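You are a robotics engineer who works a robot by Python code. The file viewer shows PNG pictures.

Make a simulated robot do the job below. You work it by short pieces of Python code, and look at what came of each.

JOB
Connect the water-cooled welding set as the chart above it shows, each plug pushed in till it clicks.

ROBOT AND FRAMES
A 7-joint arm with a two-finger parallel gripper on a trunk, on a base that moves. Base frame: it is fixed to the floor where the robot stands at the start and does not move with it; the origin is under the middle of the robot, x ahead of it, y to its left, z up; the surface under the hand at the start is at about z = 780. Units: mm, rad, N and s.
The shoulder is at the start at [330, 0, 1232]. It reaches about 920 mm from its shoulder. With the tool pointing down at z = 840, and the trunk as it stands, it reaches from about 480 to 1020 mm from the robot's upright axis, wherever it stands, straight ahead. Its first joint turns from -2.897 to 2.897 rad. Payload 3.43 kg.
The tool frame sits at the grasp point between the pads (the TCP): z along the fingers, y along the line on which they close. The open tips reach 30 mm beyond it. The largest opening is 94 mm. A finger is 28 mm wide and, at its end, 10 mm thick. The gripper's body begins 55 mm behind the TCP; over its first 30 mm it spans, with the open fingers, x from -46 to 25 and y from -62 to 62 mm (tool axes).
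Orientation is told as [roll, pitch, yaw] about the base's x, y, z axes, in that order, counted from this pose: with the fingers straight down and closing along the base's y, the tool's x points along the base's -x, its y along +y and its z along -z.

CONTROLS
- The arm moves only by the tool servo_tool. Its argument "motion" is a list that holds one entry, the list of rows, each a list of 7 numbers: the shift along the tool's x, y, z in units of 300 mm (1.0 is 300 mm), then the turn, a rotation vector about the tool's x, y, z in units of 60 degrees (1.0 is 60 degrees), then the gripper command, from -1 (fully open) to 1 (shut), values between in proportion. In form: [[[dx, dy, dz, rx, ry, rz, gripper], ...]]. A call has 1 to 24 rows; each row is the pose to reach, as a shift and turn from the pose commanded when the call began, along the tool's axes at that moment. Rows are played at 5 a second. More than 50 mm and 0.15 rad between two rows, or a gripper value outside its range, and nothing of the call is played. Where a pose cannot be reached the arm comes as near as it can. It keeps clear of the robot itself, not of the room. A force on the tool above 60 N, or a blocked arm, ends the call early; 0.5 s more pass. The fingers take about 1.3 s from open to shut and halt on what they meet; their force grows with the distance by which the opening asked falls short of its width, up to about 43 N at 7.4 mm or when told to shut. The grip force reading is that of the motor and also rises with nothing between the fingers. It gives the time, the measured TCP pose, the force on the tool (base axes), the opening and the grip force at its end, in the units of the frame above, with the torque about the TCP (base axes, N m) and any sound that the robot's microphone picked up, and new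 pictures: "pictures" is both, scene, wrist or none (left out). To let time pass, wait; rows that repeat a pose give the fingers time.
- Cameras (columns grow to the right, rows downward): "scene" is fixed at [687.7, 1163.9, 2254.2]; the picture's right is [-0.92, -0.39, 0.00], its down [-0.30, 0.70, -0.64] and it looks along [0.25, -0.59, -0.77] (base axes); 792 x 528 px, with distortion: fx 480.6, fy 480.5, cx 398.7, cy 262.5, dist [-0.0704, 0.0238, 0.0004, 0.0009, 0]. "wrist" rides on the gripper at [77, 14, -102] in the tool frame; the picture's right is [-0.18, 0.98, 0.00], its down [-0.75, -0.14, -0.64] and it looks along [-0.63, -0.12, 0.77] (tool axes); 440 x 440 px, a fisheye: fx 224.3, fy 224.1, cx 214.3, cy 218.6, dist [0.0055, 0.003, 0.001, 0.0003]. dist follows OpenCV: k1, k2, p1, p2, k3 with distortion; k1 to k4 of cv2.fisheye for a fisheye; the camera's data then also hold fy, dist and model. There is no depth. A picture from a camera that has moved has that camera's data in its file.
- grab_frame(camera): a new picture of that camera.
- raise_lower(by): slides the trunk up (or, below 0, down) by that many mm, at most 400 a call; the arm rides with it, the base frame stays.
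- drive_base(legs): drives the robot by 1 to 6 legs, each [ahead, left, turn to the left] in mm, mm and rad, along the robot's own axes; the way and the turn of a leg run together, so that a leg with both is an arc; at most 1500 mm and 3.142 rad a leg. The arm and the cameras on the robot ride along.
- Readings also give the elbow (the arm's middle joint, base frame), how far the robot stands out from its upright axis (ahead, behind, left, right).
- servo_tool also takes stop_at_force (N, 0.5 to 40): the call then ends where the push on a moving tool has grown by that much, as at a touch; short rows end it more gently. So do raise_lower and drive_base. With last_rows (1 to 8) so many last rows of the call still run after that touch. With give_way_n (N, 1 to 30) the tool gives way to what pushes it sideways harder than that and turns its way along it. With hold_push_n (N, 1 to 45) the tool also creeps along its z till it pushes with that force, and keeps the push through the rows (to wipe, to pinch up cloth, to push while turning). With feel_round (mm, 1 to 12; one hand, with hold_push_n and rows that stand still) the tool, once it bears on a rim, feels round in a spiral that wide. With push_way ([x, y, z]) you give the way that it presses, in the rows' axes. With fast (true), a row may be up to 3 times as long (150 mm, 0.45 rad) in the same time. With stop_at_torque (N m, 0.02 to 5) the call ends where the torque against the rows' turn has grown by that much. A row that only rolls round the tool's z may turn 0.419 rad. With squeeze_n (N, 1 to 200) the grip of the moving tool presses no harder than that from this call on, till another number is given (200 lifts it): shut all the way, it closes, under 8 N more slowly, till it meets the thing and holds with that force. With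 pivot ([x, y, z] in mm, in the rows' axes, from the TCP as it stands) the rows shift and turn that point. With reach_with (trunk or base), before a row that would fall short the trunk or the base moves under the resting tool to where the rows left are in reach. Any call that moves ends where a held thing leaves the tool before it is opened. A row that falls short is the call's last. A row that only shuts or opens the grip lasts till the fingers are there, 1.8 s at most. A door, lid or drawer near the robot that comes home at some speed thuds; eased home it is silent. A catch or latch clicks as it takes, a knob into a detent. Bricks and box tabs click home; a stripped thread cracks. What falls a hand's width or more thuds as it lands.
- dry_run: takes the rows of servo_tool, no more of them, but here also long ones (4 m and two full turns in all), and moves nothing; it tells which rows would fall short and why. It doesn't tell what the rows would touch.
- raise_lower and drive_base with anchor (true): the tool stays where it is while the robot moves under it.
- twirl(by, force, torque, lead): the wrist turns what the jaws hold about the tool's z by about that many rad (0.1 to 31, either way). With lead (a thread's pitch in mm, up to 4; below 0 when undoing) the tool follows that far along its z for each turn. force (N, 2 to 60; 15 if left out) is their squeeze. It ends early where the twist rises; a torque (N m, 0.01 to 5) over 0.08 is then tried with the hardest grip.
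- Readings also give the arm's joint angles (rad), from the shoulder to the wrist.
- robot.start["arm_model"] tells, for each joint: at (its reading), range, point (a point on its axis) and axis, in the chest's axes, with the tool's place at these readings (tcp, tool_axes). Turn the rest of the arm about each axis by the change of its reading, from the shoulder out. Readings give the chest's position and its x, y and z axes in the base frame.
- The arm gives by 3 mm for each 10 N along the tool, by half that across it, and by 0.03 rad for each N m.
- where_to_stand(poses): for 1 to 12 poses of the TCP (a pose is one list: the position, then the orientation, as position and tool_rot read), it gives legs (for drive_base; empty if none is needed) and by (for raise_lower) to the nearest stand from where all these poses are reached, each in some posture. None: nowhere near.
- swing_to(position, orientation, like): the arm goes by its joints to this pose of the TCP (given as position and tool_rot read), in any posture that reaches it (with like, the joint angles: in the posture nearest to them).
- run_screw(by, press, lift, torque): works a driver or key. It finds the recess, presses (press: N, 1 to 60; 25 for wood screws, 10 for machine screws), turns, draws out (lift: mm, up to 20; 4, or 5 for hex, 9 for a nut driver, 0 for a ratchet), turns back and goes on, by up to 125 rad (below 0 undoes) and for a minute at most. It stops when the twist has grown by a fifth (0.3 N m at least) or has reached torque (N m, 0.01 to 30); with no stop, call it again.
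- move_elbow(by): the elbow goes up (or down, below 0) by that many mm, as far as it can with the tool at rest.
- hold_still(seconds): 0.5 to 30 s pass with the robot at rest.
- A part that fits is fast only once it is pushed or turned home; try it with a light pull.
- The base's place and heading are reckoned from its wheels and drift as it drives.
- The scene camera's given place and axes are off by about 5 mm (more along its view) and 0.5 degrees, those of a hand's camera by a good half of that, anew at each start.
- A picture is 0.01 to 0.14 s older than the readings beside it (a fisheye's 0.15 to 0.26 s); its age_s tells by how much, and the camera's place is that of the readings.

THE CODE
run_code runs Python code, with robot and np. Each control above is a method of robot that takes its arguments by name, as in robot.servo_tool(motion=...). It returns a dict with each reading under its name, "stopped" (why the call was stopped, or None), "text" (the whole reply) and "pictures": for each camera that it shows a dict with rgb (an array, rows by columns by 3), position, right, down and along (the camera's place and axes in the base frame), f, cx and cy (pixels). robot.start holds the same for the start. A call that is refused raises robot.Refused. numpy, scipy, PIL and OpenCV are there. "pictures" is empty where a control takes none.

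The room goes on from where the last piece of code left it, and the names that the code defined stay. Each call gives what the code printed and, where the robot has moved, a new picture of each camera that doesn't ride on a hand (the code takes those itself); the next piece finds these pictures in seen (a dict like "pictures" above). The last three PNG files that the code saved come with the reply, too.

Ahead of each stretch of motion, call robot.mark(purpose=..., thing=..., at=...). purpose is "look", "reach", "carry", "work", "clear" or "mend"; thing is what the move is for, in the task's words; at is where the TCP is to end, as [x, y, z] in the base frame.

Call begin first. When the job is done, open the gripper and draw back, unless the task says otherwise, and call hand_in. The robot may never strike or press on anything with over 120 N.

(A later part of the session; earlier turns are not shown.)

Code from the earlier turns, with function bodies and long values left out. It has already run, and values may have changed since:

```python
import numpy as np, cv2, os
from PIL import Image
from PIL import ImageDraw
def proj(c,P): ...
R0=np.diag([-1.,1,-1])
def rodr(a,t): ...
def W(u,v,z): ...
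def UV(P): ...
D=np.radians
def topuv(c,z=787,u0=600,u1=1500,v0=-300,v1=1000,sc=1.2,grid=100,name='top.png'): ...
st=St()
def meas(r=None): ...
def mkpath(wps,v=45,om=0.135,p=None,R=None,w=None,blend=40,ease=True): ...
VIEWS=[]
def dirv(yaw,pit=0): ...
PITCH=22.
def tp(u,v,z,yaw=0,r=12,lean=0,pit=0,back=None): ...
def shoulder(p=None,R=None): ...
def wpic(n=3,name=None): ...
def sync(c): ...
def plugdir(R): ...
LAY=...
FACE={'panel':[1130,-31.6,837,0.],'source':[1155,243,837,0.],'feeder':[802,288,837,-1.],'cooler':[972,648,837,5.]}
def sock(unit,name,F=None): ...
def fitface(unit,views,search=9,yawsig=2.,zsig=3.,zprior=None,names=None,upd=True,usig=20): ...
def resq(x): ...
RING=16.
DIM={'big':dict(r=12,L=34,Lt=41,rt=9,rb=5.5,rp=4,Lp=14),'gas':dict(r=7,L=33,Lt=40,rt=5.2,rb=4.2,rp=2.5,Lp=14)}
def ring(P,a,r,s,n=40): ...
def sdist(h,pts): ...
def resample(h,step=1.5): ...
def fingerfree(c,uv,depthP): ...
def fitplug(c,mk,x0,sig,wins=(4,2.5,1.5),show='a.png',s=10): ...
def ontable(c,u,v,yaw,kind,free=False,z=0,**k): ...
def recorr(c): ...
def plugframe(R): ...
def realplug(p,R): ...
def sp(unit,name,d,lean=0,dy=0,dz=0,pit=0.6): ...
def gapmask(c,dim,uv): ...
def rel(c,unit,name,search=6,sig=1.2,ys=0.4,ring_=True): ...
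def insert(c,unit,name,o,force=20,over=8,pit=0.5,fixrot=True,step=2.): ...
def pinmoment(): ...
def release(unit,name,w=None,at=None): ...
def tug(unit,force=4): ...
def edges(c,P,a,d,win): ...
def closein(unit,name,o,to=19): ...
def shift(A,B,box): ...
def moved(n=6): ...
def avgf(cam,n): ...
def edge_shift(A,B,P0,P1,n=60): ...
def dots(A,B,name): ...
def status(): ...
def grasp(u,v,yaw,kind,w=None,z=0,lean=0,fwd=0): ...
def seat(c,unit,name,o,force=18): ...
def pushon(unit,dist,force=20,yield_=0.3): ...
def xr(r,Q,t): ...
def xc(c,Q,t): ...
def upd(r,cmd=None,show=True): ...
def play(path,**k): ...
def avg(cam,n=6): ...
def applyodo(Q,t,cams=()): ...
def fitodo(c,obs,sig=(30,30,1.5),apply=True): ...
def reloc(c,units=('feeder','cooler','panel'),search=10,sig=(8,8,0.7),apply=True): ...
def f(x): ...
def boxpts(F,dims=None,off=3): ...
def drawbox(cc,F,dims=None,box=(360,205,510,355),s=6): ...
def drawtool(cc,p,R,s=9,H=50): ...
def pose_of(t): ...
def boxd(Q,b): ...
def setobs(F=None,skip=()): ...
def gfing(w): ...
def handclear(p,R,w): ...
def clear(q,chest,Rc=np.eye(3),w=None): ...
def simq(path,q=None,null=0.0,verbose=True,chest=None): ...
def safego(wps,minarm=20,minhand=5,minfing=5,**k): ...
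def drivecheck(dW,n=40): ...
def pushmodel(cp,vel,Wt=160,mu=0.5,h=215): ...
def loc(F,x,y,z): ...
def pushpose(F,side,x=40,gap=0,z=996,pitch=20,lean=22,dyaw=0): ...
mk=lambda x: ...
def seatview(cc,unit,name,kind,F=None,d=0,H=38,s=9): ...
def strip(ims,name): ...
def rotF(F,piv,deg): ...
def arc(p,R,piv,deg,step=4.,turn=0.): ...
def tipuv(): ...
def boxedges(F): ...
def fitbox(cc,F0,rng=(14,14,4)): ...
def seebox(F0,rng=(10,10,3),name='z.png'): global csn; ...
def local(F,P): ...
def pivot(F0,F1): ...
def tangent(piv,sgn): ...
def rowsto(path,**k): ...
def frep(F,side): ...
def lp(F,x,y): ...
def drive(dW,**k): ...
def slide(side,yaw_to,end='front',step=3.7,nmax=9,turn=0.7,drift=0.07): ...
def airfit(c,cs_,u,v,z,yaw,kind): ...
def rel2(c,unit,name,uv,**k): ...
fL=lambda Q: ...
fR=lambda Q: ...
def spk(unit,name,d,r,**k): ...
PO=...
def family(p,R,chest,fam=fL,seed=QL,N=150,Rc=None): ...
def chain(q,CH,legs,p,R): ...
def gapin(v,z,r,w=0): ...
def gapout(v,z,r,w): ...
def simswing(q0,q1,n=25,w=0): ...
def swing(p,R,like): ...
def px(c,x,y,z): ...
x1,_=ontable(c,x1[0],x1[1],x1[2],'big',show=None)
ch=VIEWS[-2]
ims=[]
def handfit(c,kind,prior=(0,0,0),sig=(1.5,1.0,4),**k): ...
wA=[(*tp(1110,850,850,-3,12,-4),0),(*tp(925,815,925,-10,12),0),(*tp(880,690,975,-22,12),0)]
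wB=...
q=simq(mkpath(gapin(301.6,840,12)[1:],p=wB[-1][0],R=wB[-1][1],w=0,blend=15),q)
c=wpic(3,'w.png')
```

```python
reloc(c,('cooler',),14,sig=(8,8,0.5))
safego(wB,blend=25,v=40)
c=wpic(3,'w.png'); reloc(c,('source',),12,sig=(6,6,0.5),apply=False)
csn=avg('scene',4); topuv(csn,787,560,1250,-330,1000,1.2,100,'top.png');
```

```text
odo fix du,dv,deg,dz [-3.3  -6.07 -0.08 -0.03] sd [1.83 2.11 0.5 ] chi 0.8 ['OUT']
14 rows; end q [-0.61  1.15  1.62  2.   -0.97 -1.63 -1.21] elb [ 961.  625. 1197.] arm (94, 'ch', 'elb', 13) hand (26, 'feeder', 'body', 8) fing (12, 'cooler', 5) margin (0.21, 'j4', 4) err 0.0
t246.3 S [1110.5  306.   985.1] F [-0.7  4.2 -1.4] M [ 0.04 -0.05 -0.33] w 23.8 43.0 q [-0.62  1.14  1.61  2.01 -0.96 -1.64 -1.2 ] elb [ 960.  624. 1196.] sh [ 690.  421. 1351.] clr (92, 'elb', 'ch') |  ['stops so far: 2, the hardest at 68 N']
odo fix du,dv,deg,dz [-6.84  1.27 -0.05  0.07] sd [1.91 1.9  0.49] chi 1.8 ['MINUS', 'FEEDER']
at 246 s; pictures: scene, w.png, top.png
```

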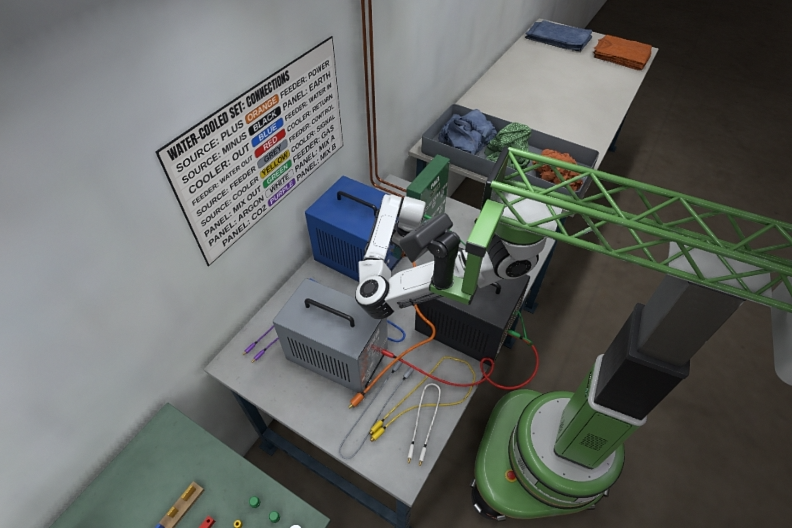

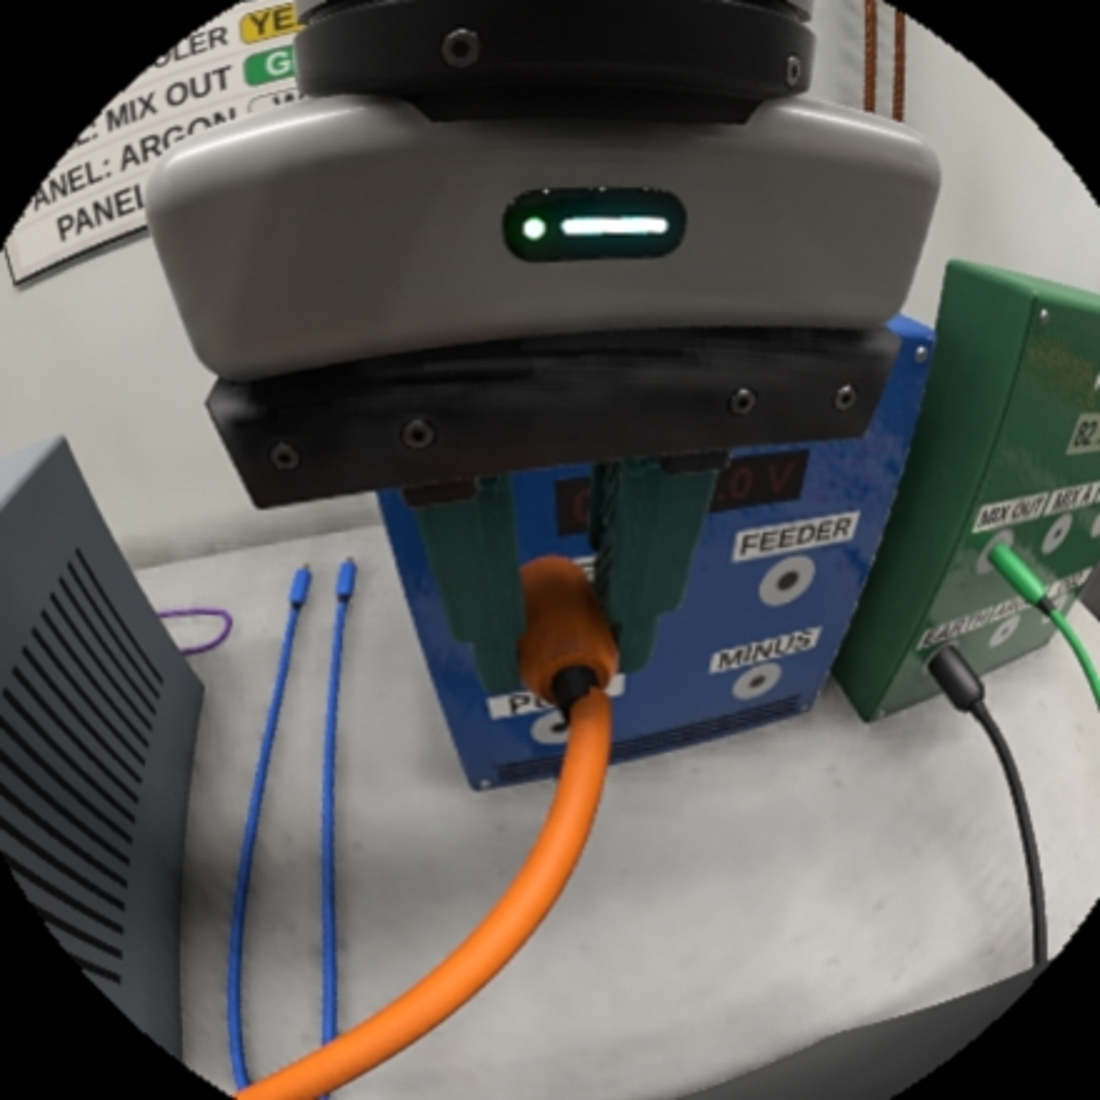

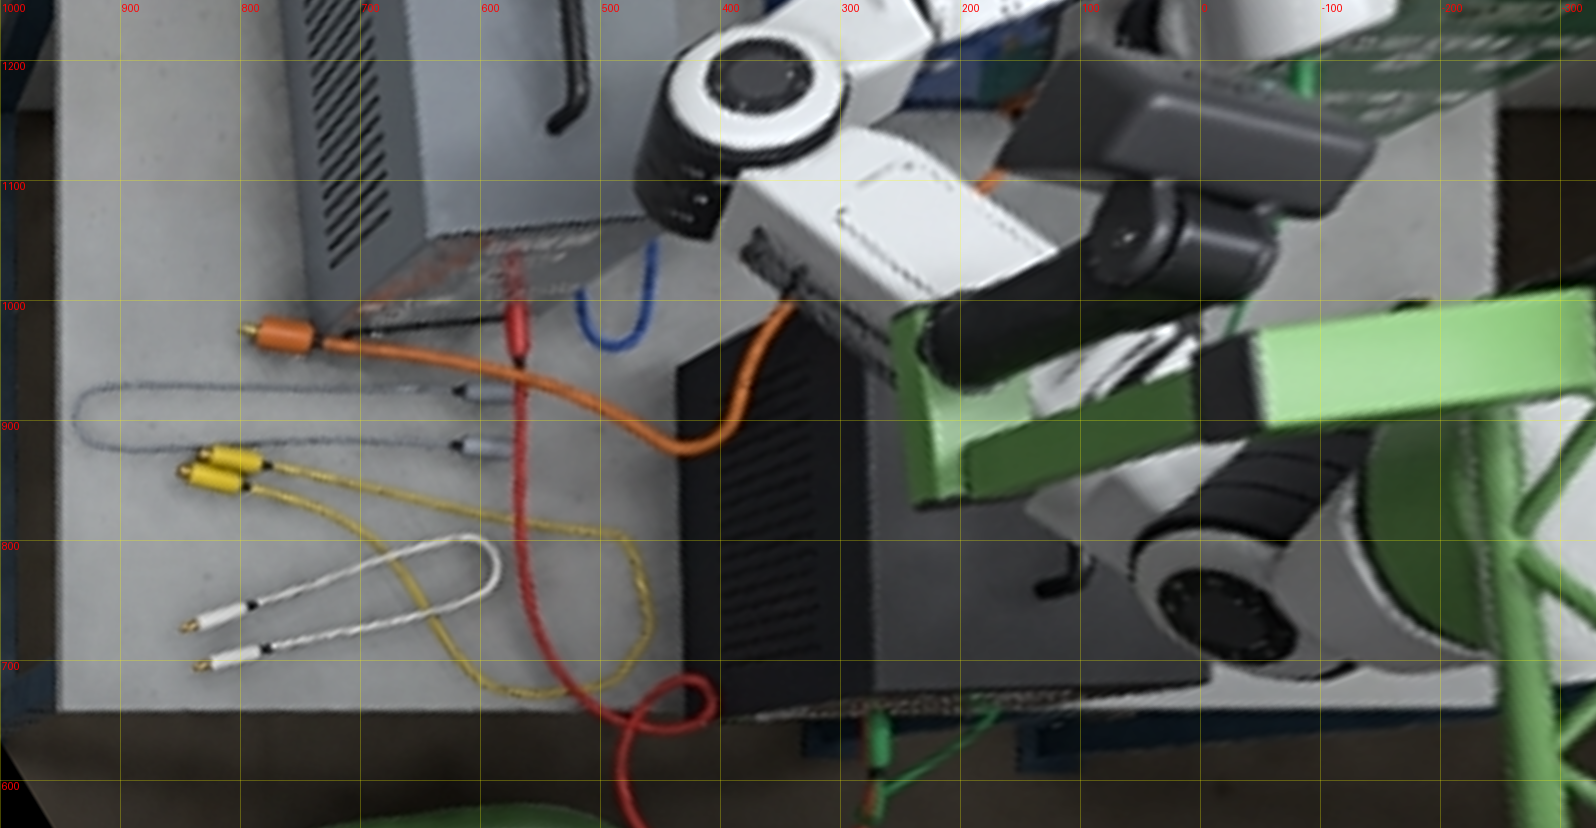

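```python
print('feeder rear top edge',[px(c,x,y,1020).round(1) for x,y in((765,1098),(900,1025),(1040,968))],{k:v.round() for k,v in boxpts(FACE['feeder']).items()})
print('source foot',[px(c,x,y,780).round(1) for x,y in((472,790),(810,712))],'panel foot',px(c,866,722,780).round(1),'cooler',px(c,203,690,780).round(1))
fitface('source',[c],search=12,zprior=840,zsig=0.5,upd=False); fitface('panel',[c],search=12,zprior=840,zsig=0.5,upd=False,names=['MIX A','ARGON','CO2','MIX B'])
print('blue',px(c,303,572,788).round(),px(c,348,563,788).round())
st.hx,_=handfit(c,'big',prior=st.hx[:3],sig=(1,0.6,2))
```

```text
feeder rear top edge [array([ 973. ,  300.9, 1020. ]), array([ 974.6,  280.7, 1020. ]), array([ 970. ,  255.6, 1020. ])] {'FL': array([649., 424.]), 'FR': array([658., 184.]), 'RR': array([958., 195.]), 'RL': array([949., 435.]), 'C': array([803., 310.])}
source foot [array([1160.,  358.,  780.]), array([1163.4,  121.3,  780. ])] panel foot [1141.4   83.9  780. ] cooler [1273.5  581.   780. ]
source [1160.   240.2  839.9    0.1] sd [2.4 1.2 0.5 2. ] chi 1.0 [(0, 'MINUS'), (0, 'FEEDER')]
no holes seen
blue [1403.  505.  788.] [1406.  459.  788.]
in hand: along,up,tilt,left,yaw [-0.4  1.8  2.3  0.   0.5] rms 0.68
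at 246 s; pictures: a.png
```

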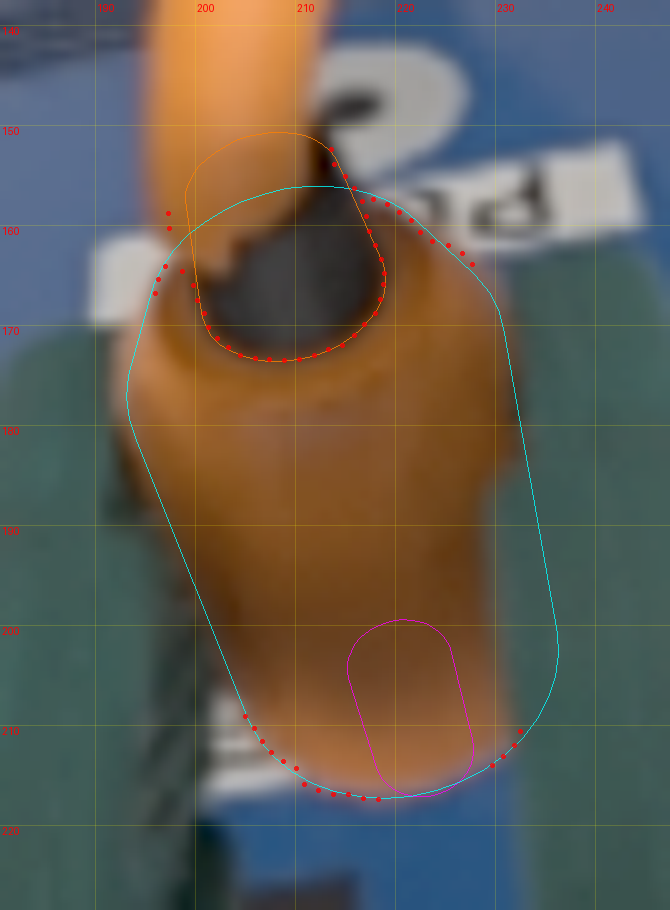

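```python
def overlay(c,name='z.png',gam=0.6):
    im=Image.fromarray((255*(c['rgb'][::-1,::-1]/255.)**gam).astype(np.uint8)).resize((1100,1100),Image.BICUBIC); d=ImageDraw.Draw(im,'RGBA')
    def line(A,B,col):
        X=A+(B-A)*np.linspace(0,1,40)[:,None]; ok=((X-c['position'])@c['along'])/np.linalg.norm(X-c['position'],axis=1)>0.3; uv=(439-proj(c,X)+.5)*2.5
        for i in range(39):
            if ok[i] and ok[i+1]: d.line([tuple(uv[i]),tuple(uv[i+1])],fill=col)
    B=boxpts(FACE['feeder'])
    for z,col in((780,(255,255,0,220)),(1020,(255,0,255,220))):
        for a,b in(('RR','RL'),('RL','FL'),('RR','FR'),('FL','FR')): line(W(*B[a],z),W(*B[b],z),col)
    for k in B:
        if k!='C': line(W(*B[k],780),W(*B[k],1020),(255,128,0,200))
    for u,hw,H in(('source',120,1044),('panel',120,1070),('cooler',100,1011)):
        F=FACE[u]; P=[loc(F,0,y,z) for y,z in((hw,780),(-hw,780),(-hw,H),(hw,H))]
        for i in range(4): line(P[i],P[(i+1)%4],(0,255,255,200))
        for n in LAY[u]:
            X=ring(W(*sock(u,n)),dirv(F[3]),RING,0,12)
            for i in range(12): line(X[i],X[(i+1)%12],(0,255,0,200))
    im.save(name)
print(UV(c['position']).round(),[px(c,x,y,780).round(1) for x,y in((765,1098),(900,1025),(1040,968))])
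reloc(c,('source',),12,sig=(6,6,0.5)); overlay(c)
```

```text
[ 984.  320. 1098.] [array([939. , 241.6, 780. ]), array([945.5, 159.3, 780. ]), array([926.9,  56.9, 780. ])]
odo fix du,dv,deg,dz [-6.84  1.27 -0.05  0.07] sd [1.91 1.9  0.49] chi 1.8 ['MINUS', 'FEEDER']
at 246 s; pictures: z.png
```

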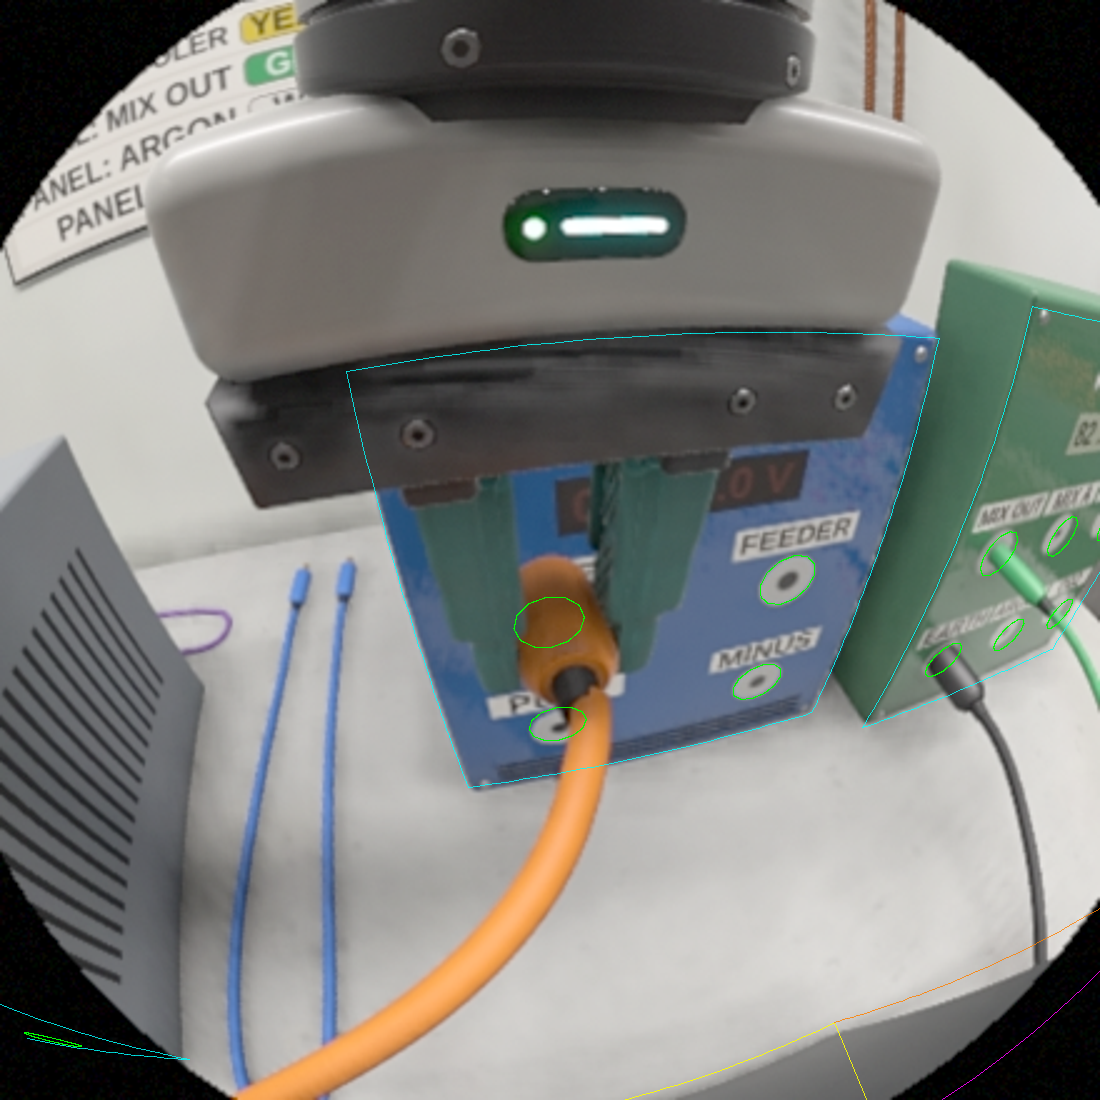

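```python
st.hx=np.array([-1.,1.4,1.0,0,0]); a=sp('source','PLUS',21)
safego([(*tp(1121,302,935,0,12,pit=-10),0),(*tp(1124,302,872,0,12,pit=-8),0),(*a,0),(*a,0)],v=28,blend=12,minarm=10)
c=wpic(3,'w.png'); st.hx,_=handfit(c,'big',prior=st.hx[:3],sig=(1,0.5,1.5),show=None); o,F=rel(c,'source','PLUS',sig=2.5)
```

```text
7 rows; end q [-0.65  0.96  1.86  1.8  -0.56 -1.32 -1.2 ] elb [ 919.  608. 1129.] arm (28, 'cooler', 'elb', 6) hand (10, 'feeder', 'cam', 6) fing (25, 'source', 6) margin (0.39, 'j6', 0) err 0.0
t248.1 S [1131.5  301.1  835.1] F [-0.4  0.8 -1.1] M [-0.04  0.07 -0.14] w 23.3 43.0 q [-0.64  0.96  1.87  1.79 -0.56 -1.32 -1.2 ] elb [ 920.  609. 1130.] sh [ 683.  422. 1348.] clr (26, 'elb', 'cooler') |  ['stops so far: 2, the hardest at 68 N']
in hand: along,up,tilt,left,yaw [-0.9  1.8  1.7 -0.2  0.1] rms 0.64
rel: shoulder before, tip left, tip up [21.2 -0.4 -1.8] yaw,pitch [-0.9  1.2] face [1152.3  241.2  838.8    0.5] ['MINUS'] 15 edge pts, chi 4.0
at 248 s; pictures: scene, w.png, a.png
```

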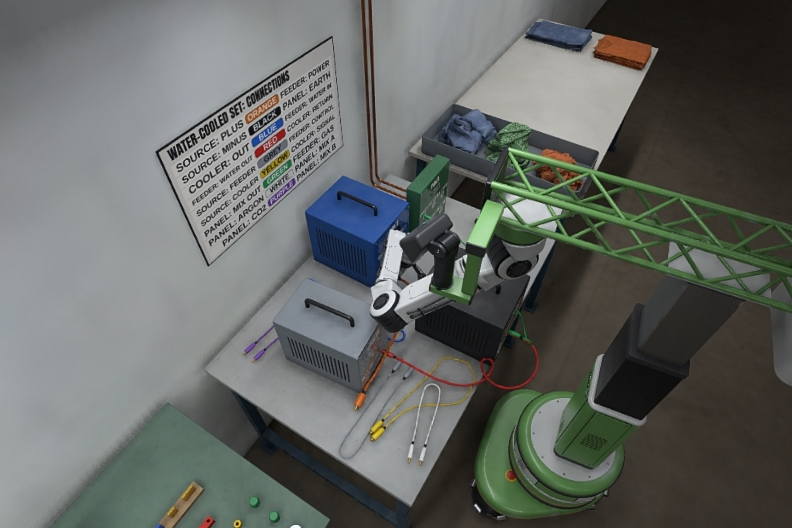

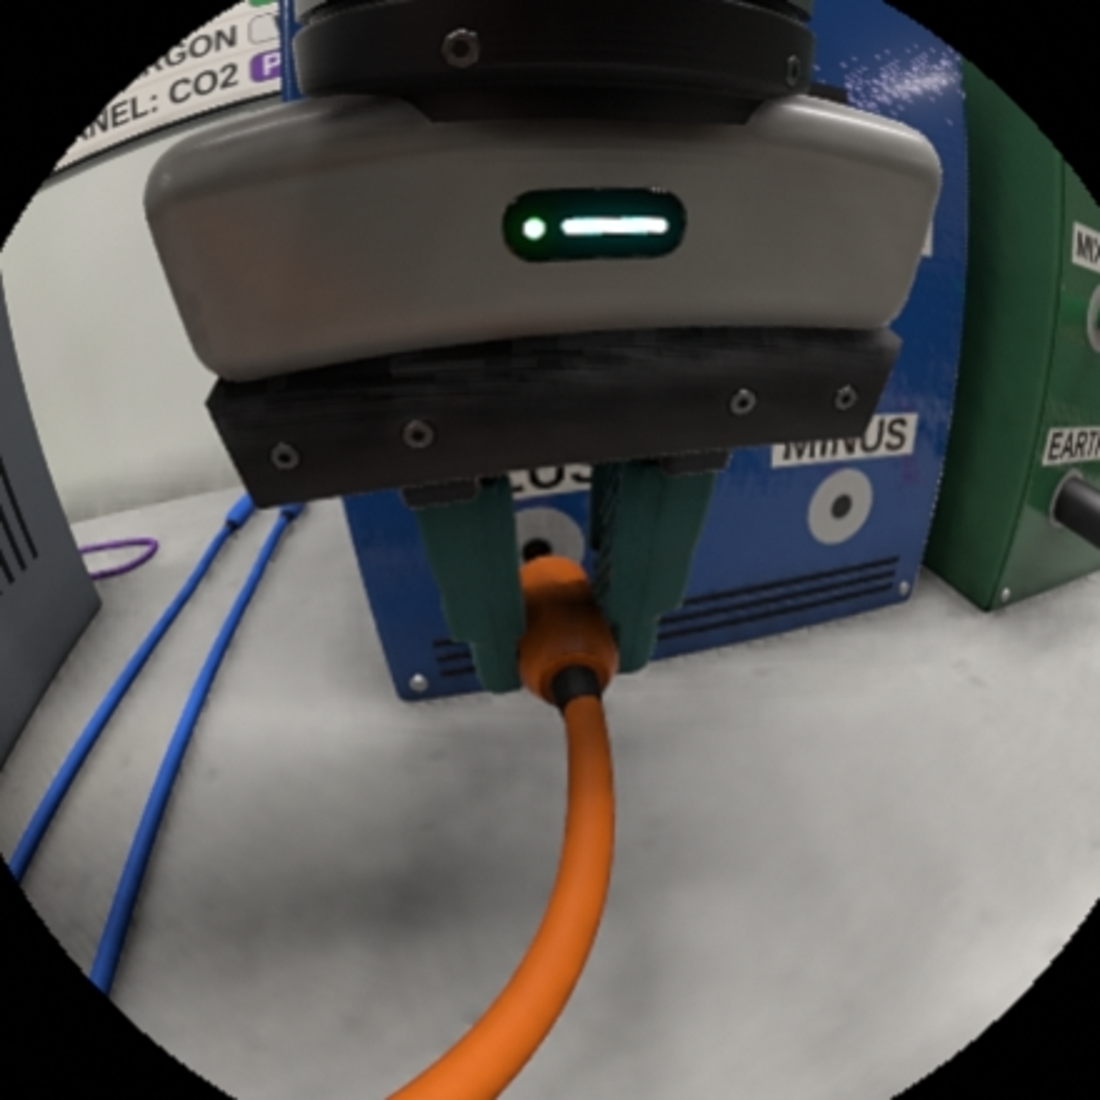

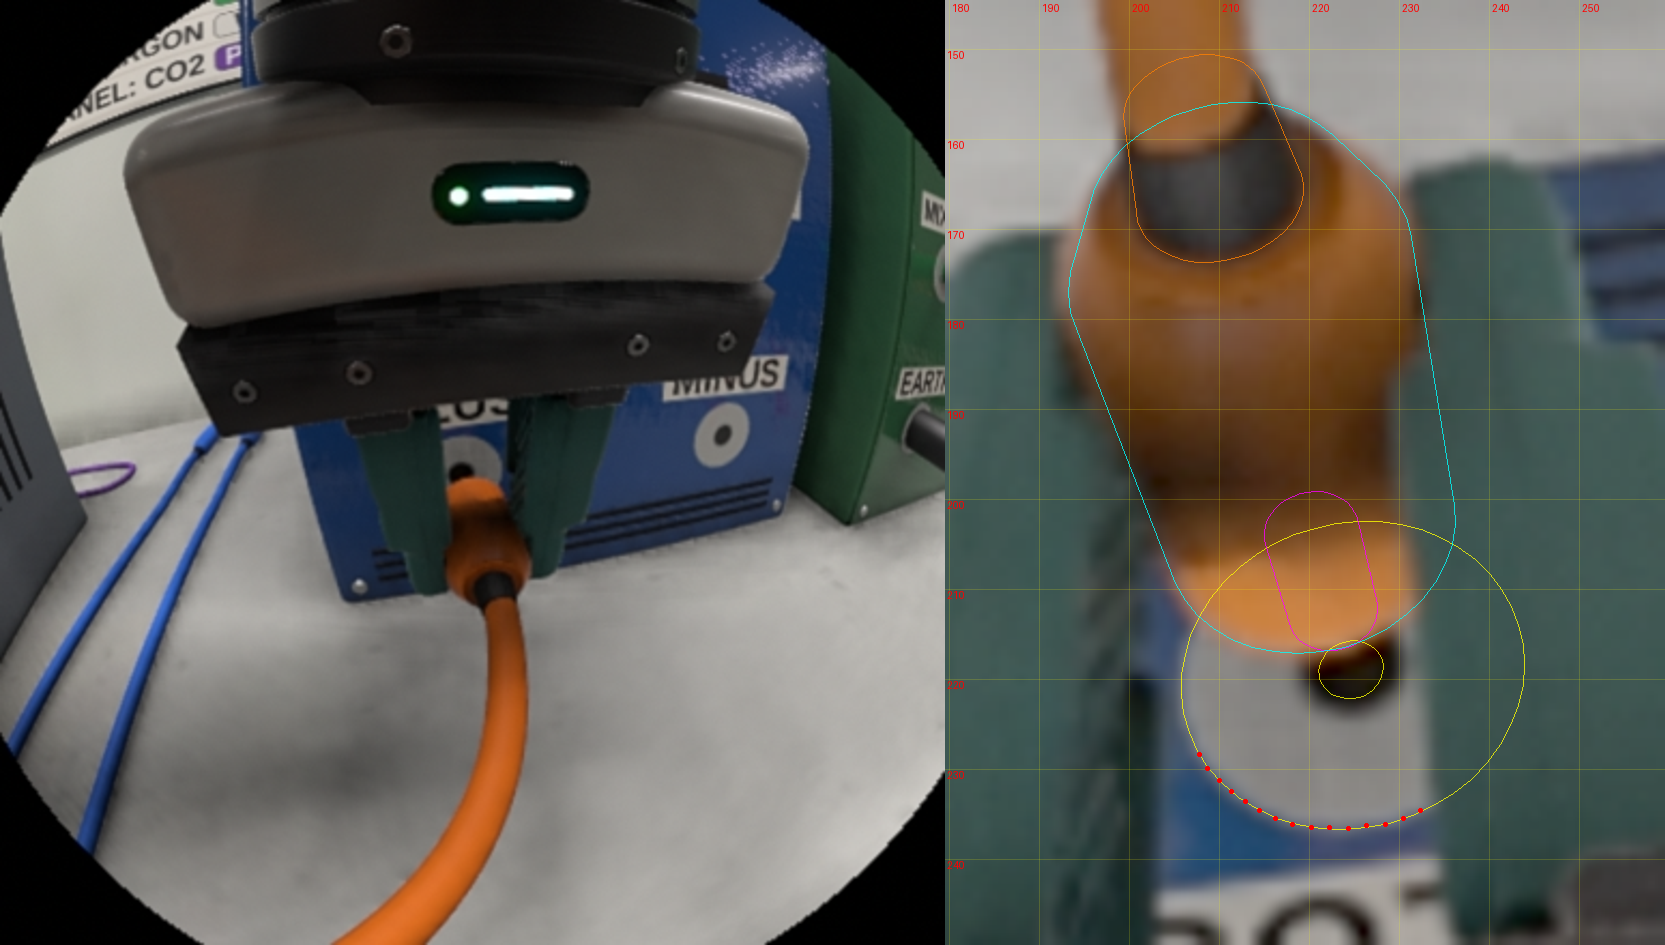

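```python
st.hx=np.array([-1.,1.55,1.0,-0.2,0]); o,F=rel(c,'source','PLUS',sig=2.5)
ok=seat(c,'source','PLUS',o,force=20); print(ok)
```

```text
rel: shoulder before, tip left, tip up [21.3 -0.4 -2.2] yaw,pitch [-0.9  0.5] face [1152.3  241.2  838.8    0.5] ['MINUS'] 15 edge pts, chi 4.0
t251.8 S [1153.2  303.2  838.2] F [-2.2  1.6 -0.4] M [ 0.02  0.03 -0.07] w 23.3 43.1 q [-0.61  0.98  1.83  1.74 -0.6  -1.3  -1.18] elb [ 931.  602. 1134.] sh [ 683.  422. 1348.] clr (13, 'fore', 'source') | stopped in row 14: the force on the tool changed by as much as was asked; t ['heard: snap', 'stops so far: 2, the hardest at 68 N']
SNAP
t252.6 S [1153.2  303.3  838.2] F [-1.9  3.3  0.4] M [ 0.1   0.03 -0.02] w 23.3 43.2 q [-0.61  0.98  1.83  1.74 -0.59 -1.3  -1.18] elb [ 932.  605. 1136.] sh [ 683.  422. 1348.] clr (13, 'fore', 'source') |  ['mean force: [-0.56, 2.79, 0.47]', 'stops so far: 2, the hardest at 68 N']
   pull -0.9 N, hand moved 0.1
True
at 253 s; pictures: scene, a.png
```

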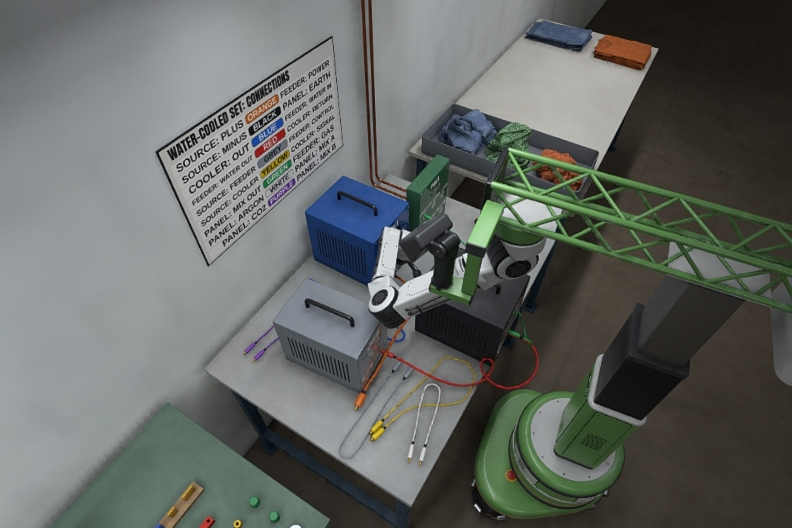

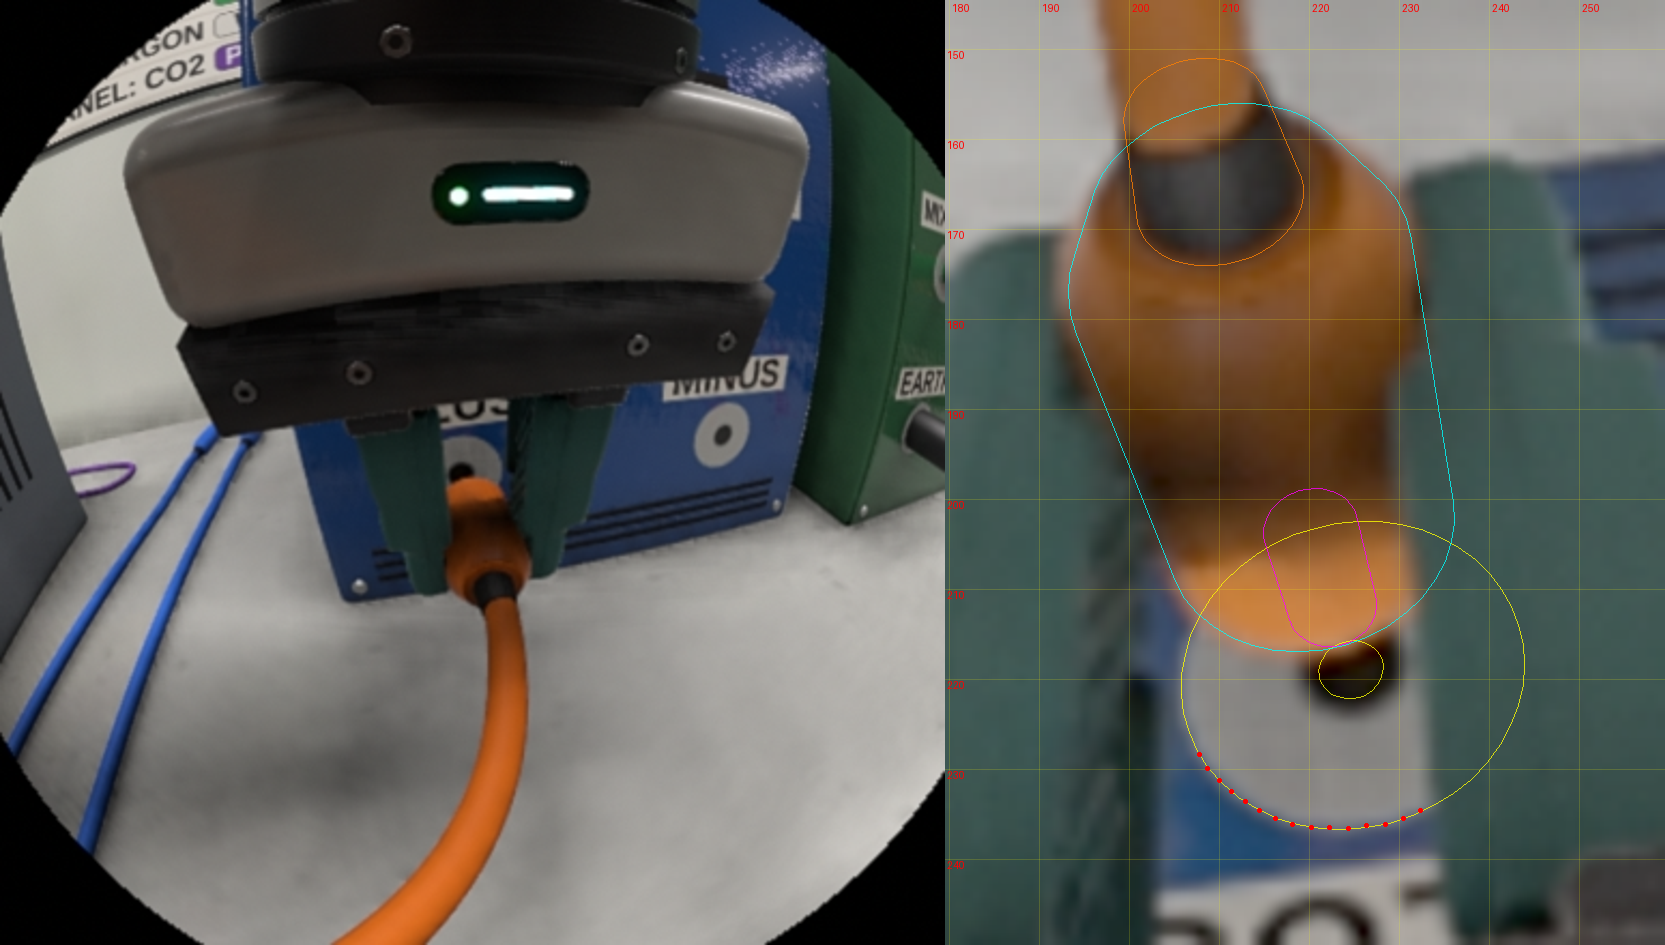

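```python
def tug(unit,force=4):
    a=dirv(FACE[unit][3]); f0=max(0,-np.dot(st.r['contact_force'],a)); p0=meas()[0]; d=f0*0.4+force*0.35+(1.2 if f0<6 else 0.4)
    r=play([(st.p-a*d*0.7,st.R,0),(st.p-a*d,st.R,0),(st.p-a*d,st.R,0),(st.p-a*d,st.R,0)]); f=float(np.dot(r.get('mean force',r['contact_force']),a))
    print('   pull',round(f,1),'N, hand moved',round(float((p0-meas()[0])@a),1)); return f
tug('source',2)
release('source','PLUS',w=35); st.hx=np.zeros(5); st.held=0; setobs()
hovK=tp(992,-185,852,-60,12)
robot.mark(purpose='reach',thing='black lead, free plug',at=[float(x) for x in PO['black'][0]])
safego([(*tp(1140,302,890,0,12),35),(*tp(1128,270,985,0,12,pit=-4),35),(*tp(1075,130,1015,-15,12),35),(*tp(1000,-120,940,-50,12),36),(*hovK,36)],blend=22,minarm=10,minfing=1)
c=wpic(3,'w.png'); x,_=ontable(c,992,-185,-60,'big')
```

```text
t253.5 S [1153.2  303.3  838.1] F [ 8.5  2.4 -1.2] M [ 0.06 -0.12 -0.05] w 23.3 43.1 q [-0.61  0.98  1.83  1.74 -0.58 -1.31 -1.18] elb [ 933.  602. 1133.] sh [ 683.  422. 1348.] clr (15, 'fore', 'source') |  ['mean force: [8.89, 1.57, -1.12]', 'stops so far: 2, the hardest at 68 N']
   pull 8.6 N, hand moved 0.2
t255.2 S [1152.1  302.5  838.4] F [-0.1 -0.  -1. ] M [ 0.01 -0.02  0.01] w 34.2 0.0 q [-0.61  0.98  1.83  1.74 -0.58 -1.31 -1.18] elb [ 933.  602. 1133.] sh [ 683.  422. 1348.] clr (14, 'fore', 'source') |  ['mean force: [0.18, 0.31, -0.18]', 'stops so far: 2, the hardest at 68 N']
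16 rows; end q [ 0.68  1.04  1.43  0.91 -0.88 -1.01 -0.5 ] elb [ 939.  224. 1165.] arm (32, 'source', 'fore', 0) hand (13, 'source', 'body', 0) fing (4, 'pPLUS', 0) margin (0.32, 'j6', 6) err 0.0
t258.8 S [ 985.5 -185.4  855.8] F [ 0.7 -0.1 -0.1] M [ 0.   -0.03  0.  ] w 35.8 0.0 q [ 0.68  1.03  1.42  0.94 -0.86 -1.02 -0.52] elb [ 936.  225. 1168.] sh [ 684.  422. 1351.] clr (66, 'elb', 'feeder') |  ['stops so far: 2, the hardest at 68 N']
on table [ 989.8 -174.7  -56.9   -1.1] rms 0.58
at 259 s; pictures: scene, w.png, a.png
```

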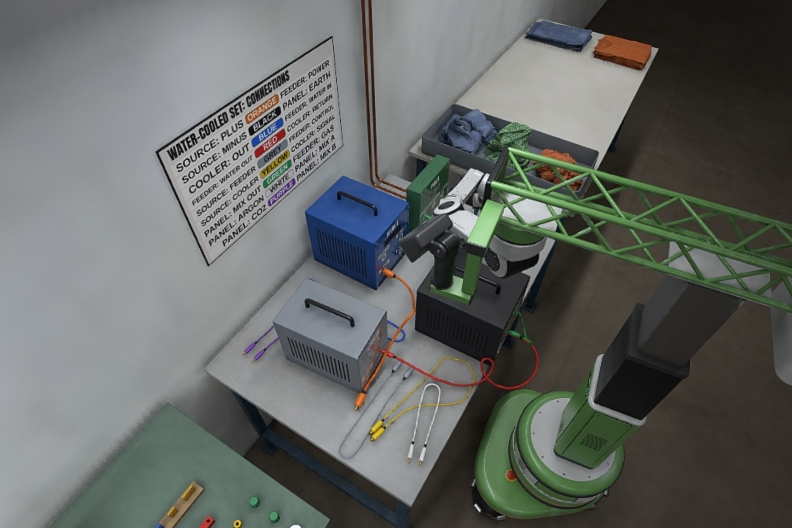

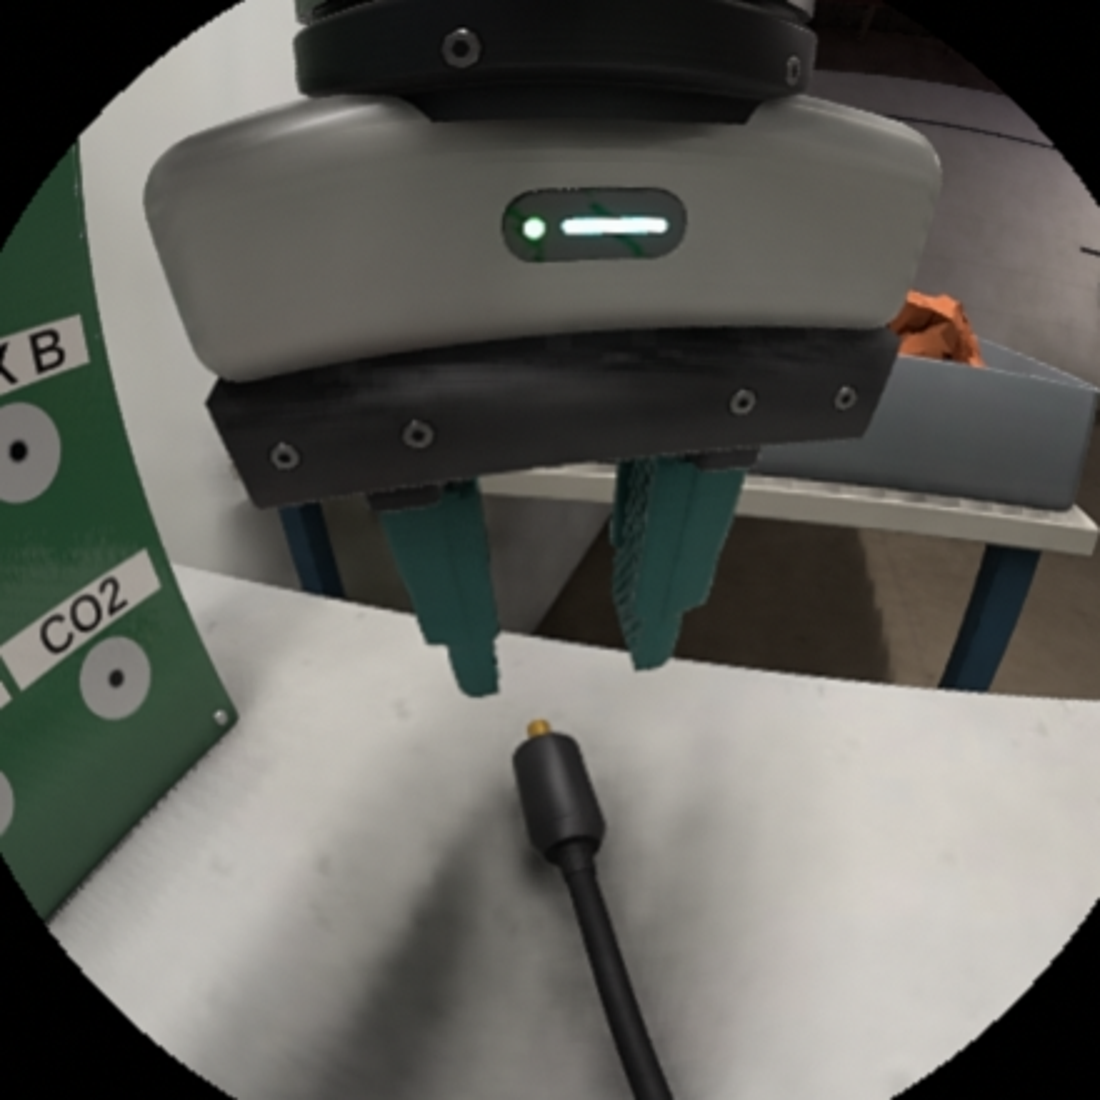

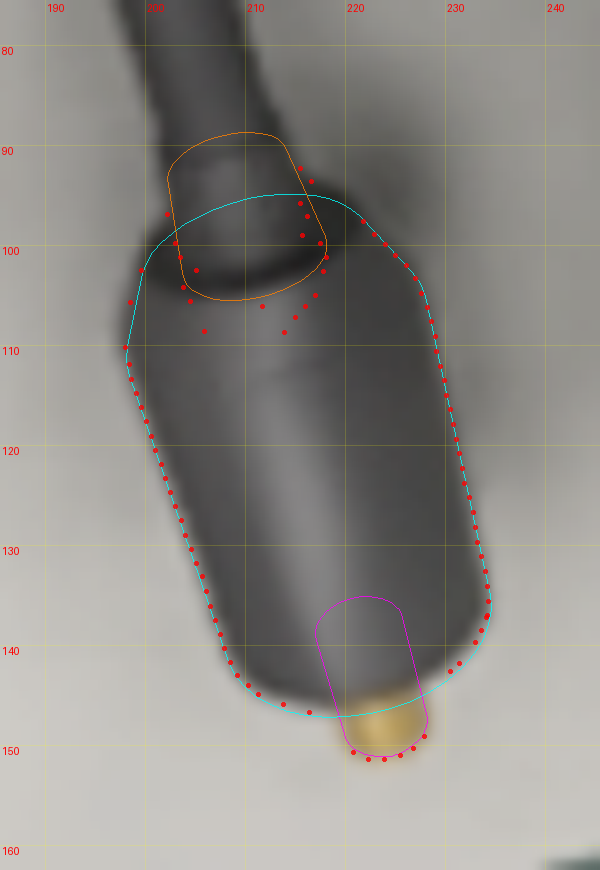

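```python
sync(c); gk=(989.3,-173.9,-56.9)
simq(mkpath([(*tp(gk[0],gk[1],791,gk[2],12),36)])); assert st.sim[0]>15
c=grasp(*gk,'big',w=36); st.held=24
st.hx,_=handfit(c,'big',prior=(0,1.1,0),sig=(1.5,0.6,1.5))
wK=[(*tp(990,-160,880,-52,12),0),(*tp(1035,10,1005,-20,12),0),(*tp(1105,160,1000,-2,12,pit=-8),0),(*tp(1121,181,935,0,12,pit=-10),0),(*tp(1124,181.6,872,0,12,pit=-8),0),(*sp('source','MINUS',21),0)]
q=simq(mkpath(wK,blend=20,v=40)); simq([(*sp('source','MINUS',0),0)],q)
```

```text
2 rows; end q [ 0.75  0.96  1.41  0.76 -0.83 -0.89 -0.52] elb [ 915.  217. 1142.] arm (34, 'feeder', 'elb', 1) hand (91, 'panel', 'body', 0) fing (118, 'panel', 1) margin (0.73, 'j4', 1) err 0.0
t259.7 S [ 988.8 -173.7  798.1] F [-0.2  1.   0. ] M [-0.01  0.01 -0.01] w 35.8 0.0 q [ 0.73  0.96  1.4   0.8  -0.81 -0.92 -0.51] elb [ 917.  224. 1142.] sh [ 684.  422. 1351.] clr (35, 'elb', 'feeder') |  ['stops so far: 2, the hardest at 68 N']
t261.3 S [ 990.2 -175.6  792. ] F [-0.7  0.7  2.1] M [ 0.05 -0.01  0.01] w 35.8 0.1 q [ 0.75  0.95  1.38  0.75 -0.82 -0.89 -0.49] elb [ 911.  217. 1142.] sh [ 684.  422. 1351.] clr (33, 'elb', 'feeder') | stopped in row 5: the force on the tool changed by as much as was asked; th ['stops so far: 2, the hardest at 68 N']
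t262.4 S [ 989.7 -175.3  790.9] F [0.5 0.8 1.3] M [-0.01  0.01 -0.01] w 23.6 43.3 q [ 0.75  0.95  1.39  0.76 -0.82 -0.9  -0.5 ] elb [ 915.  217. 1138.] sh [ 684.  422. 1351.] clr (33, 'elb', 'feeder') |  ['mean force: [-0.13, -0.45, -0.07]', 'stops so far: 2, the hardest at 68 N']
expected along, up -1.3 1.1
in hand: along,up,tilt,left,yaw [-7.3  3.5 -6.3  0.3 -0.4] rms 0.92
in hand: along,up,tilt,left,yaw [-5.4  2.6 -5.6  0.1 -0.5] rms 1.0
18 rows; end q [-0.29  0.88  1.72  1.67 -0.38 -1.41 -1.37] elb [ 956.  504. 1109.] arm (10, 'feeder', 'wristax', 17) hand (6, 'feeder', 'cam', 16) fing (20, 'source', 17) margin (0.25, 'j6', 11) err 0.0
1 rows; end q [-0.26  0.89  1.69  1.61 -0.41 -1.37 -1.34] elb [ 961.  500. 1114.] arm (26, 'source', 'fore', 0) hand (11, 'source', 'body', 0) fing (-1, 'source', 0) margin (0.64, 'j6', 0) err 0.0
at 262 s; pictures: scene, w.png, a.png
```

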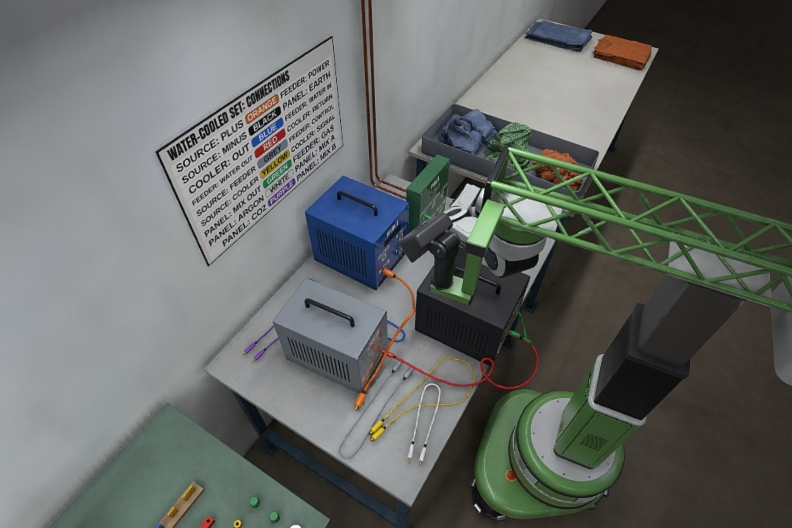

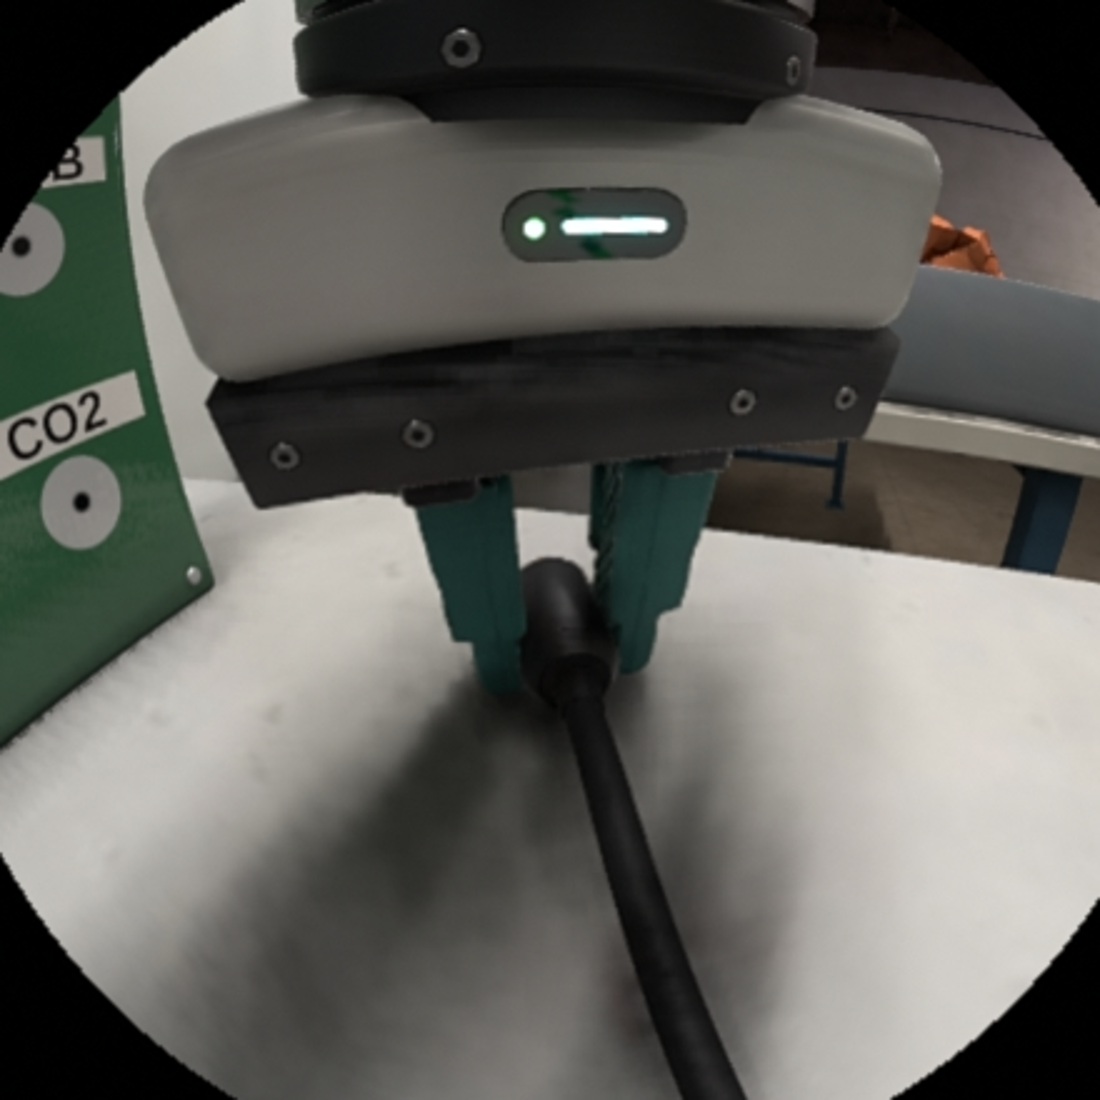

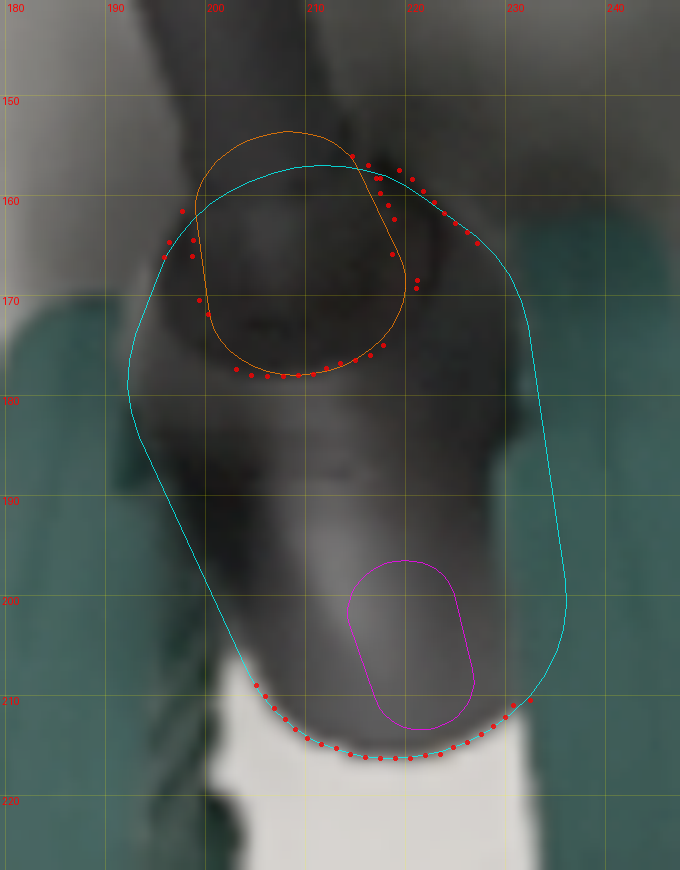

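```python
st.hx=np.array([-1.2,1.45,0.7,-0.2,0]); a=sp('source','MINUS',21)
robot.mark(purpose='carry',thing='black plug to SOURCE: MINUS',at=[float(x) for x in a[0]])
wK=[(*tp(990,-160,880,-52,12),0),(*tp(1035,10,1005,-20,12),0),(*tp(1105,160,1000,-2,12,pit=-8),0),(*tp(1121,181,935,0,12,pit=-10),0),(*tp(1124,181.6,872,0,12,pit=-8),0),(*a,0),(*a,0)]
safego(wK,blend=20,v=38,minarm=10)
c=wpic(3,'w.png'); o,F=rel(c,'source','MINUS',sig=2.5)
```

```text
18 rows; end q [-0.28  0.88  1.67  1.63 -0.51 -1.42 -1.3 ] elb [ 958.  503. 1112.] arm (29, 'source', 'fore', 16) hand (8, 'feeder', 'cam', 17) fing (24, 'source', 17) margin (0.25, 'j6', 11) err 0.0
t266.5 S [1132.4  179.9  837.2] F [ 0.1 -0.3 -0.8] M [-0.04 -0.01  0.02] w 23.6 43.6 q [-0.27  0.87  1.66  1.62 -0.5  -1.43 -1.29] elb [ 957.  496. 1108.] sh [ 684.  422. 1351.] clr (27, 'elb', 'feeder') |  ['stops so far: 2, the hardest at 68 N']
rel: shoulder before, tip left, tip up [20.8 -3.  -1.1] yaw,pitch [-0.5  0.3] face [1151.7  243.3  840.7    0.7] ['COOLER'] 19 edge pts, chi 6.2
at 266 s; pictures: scene, w.png, a.png
```

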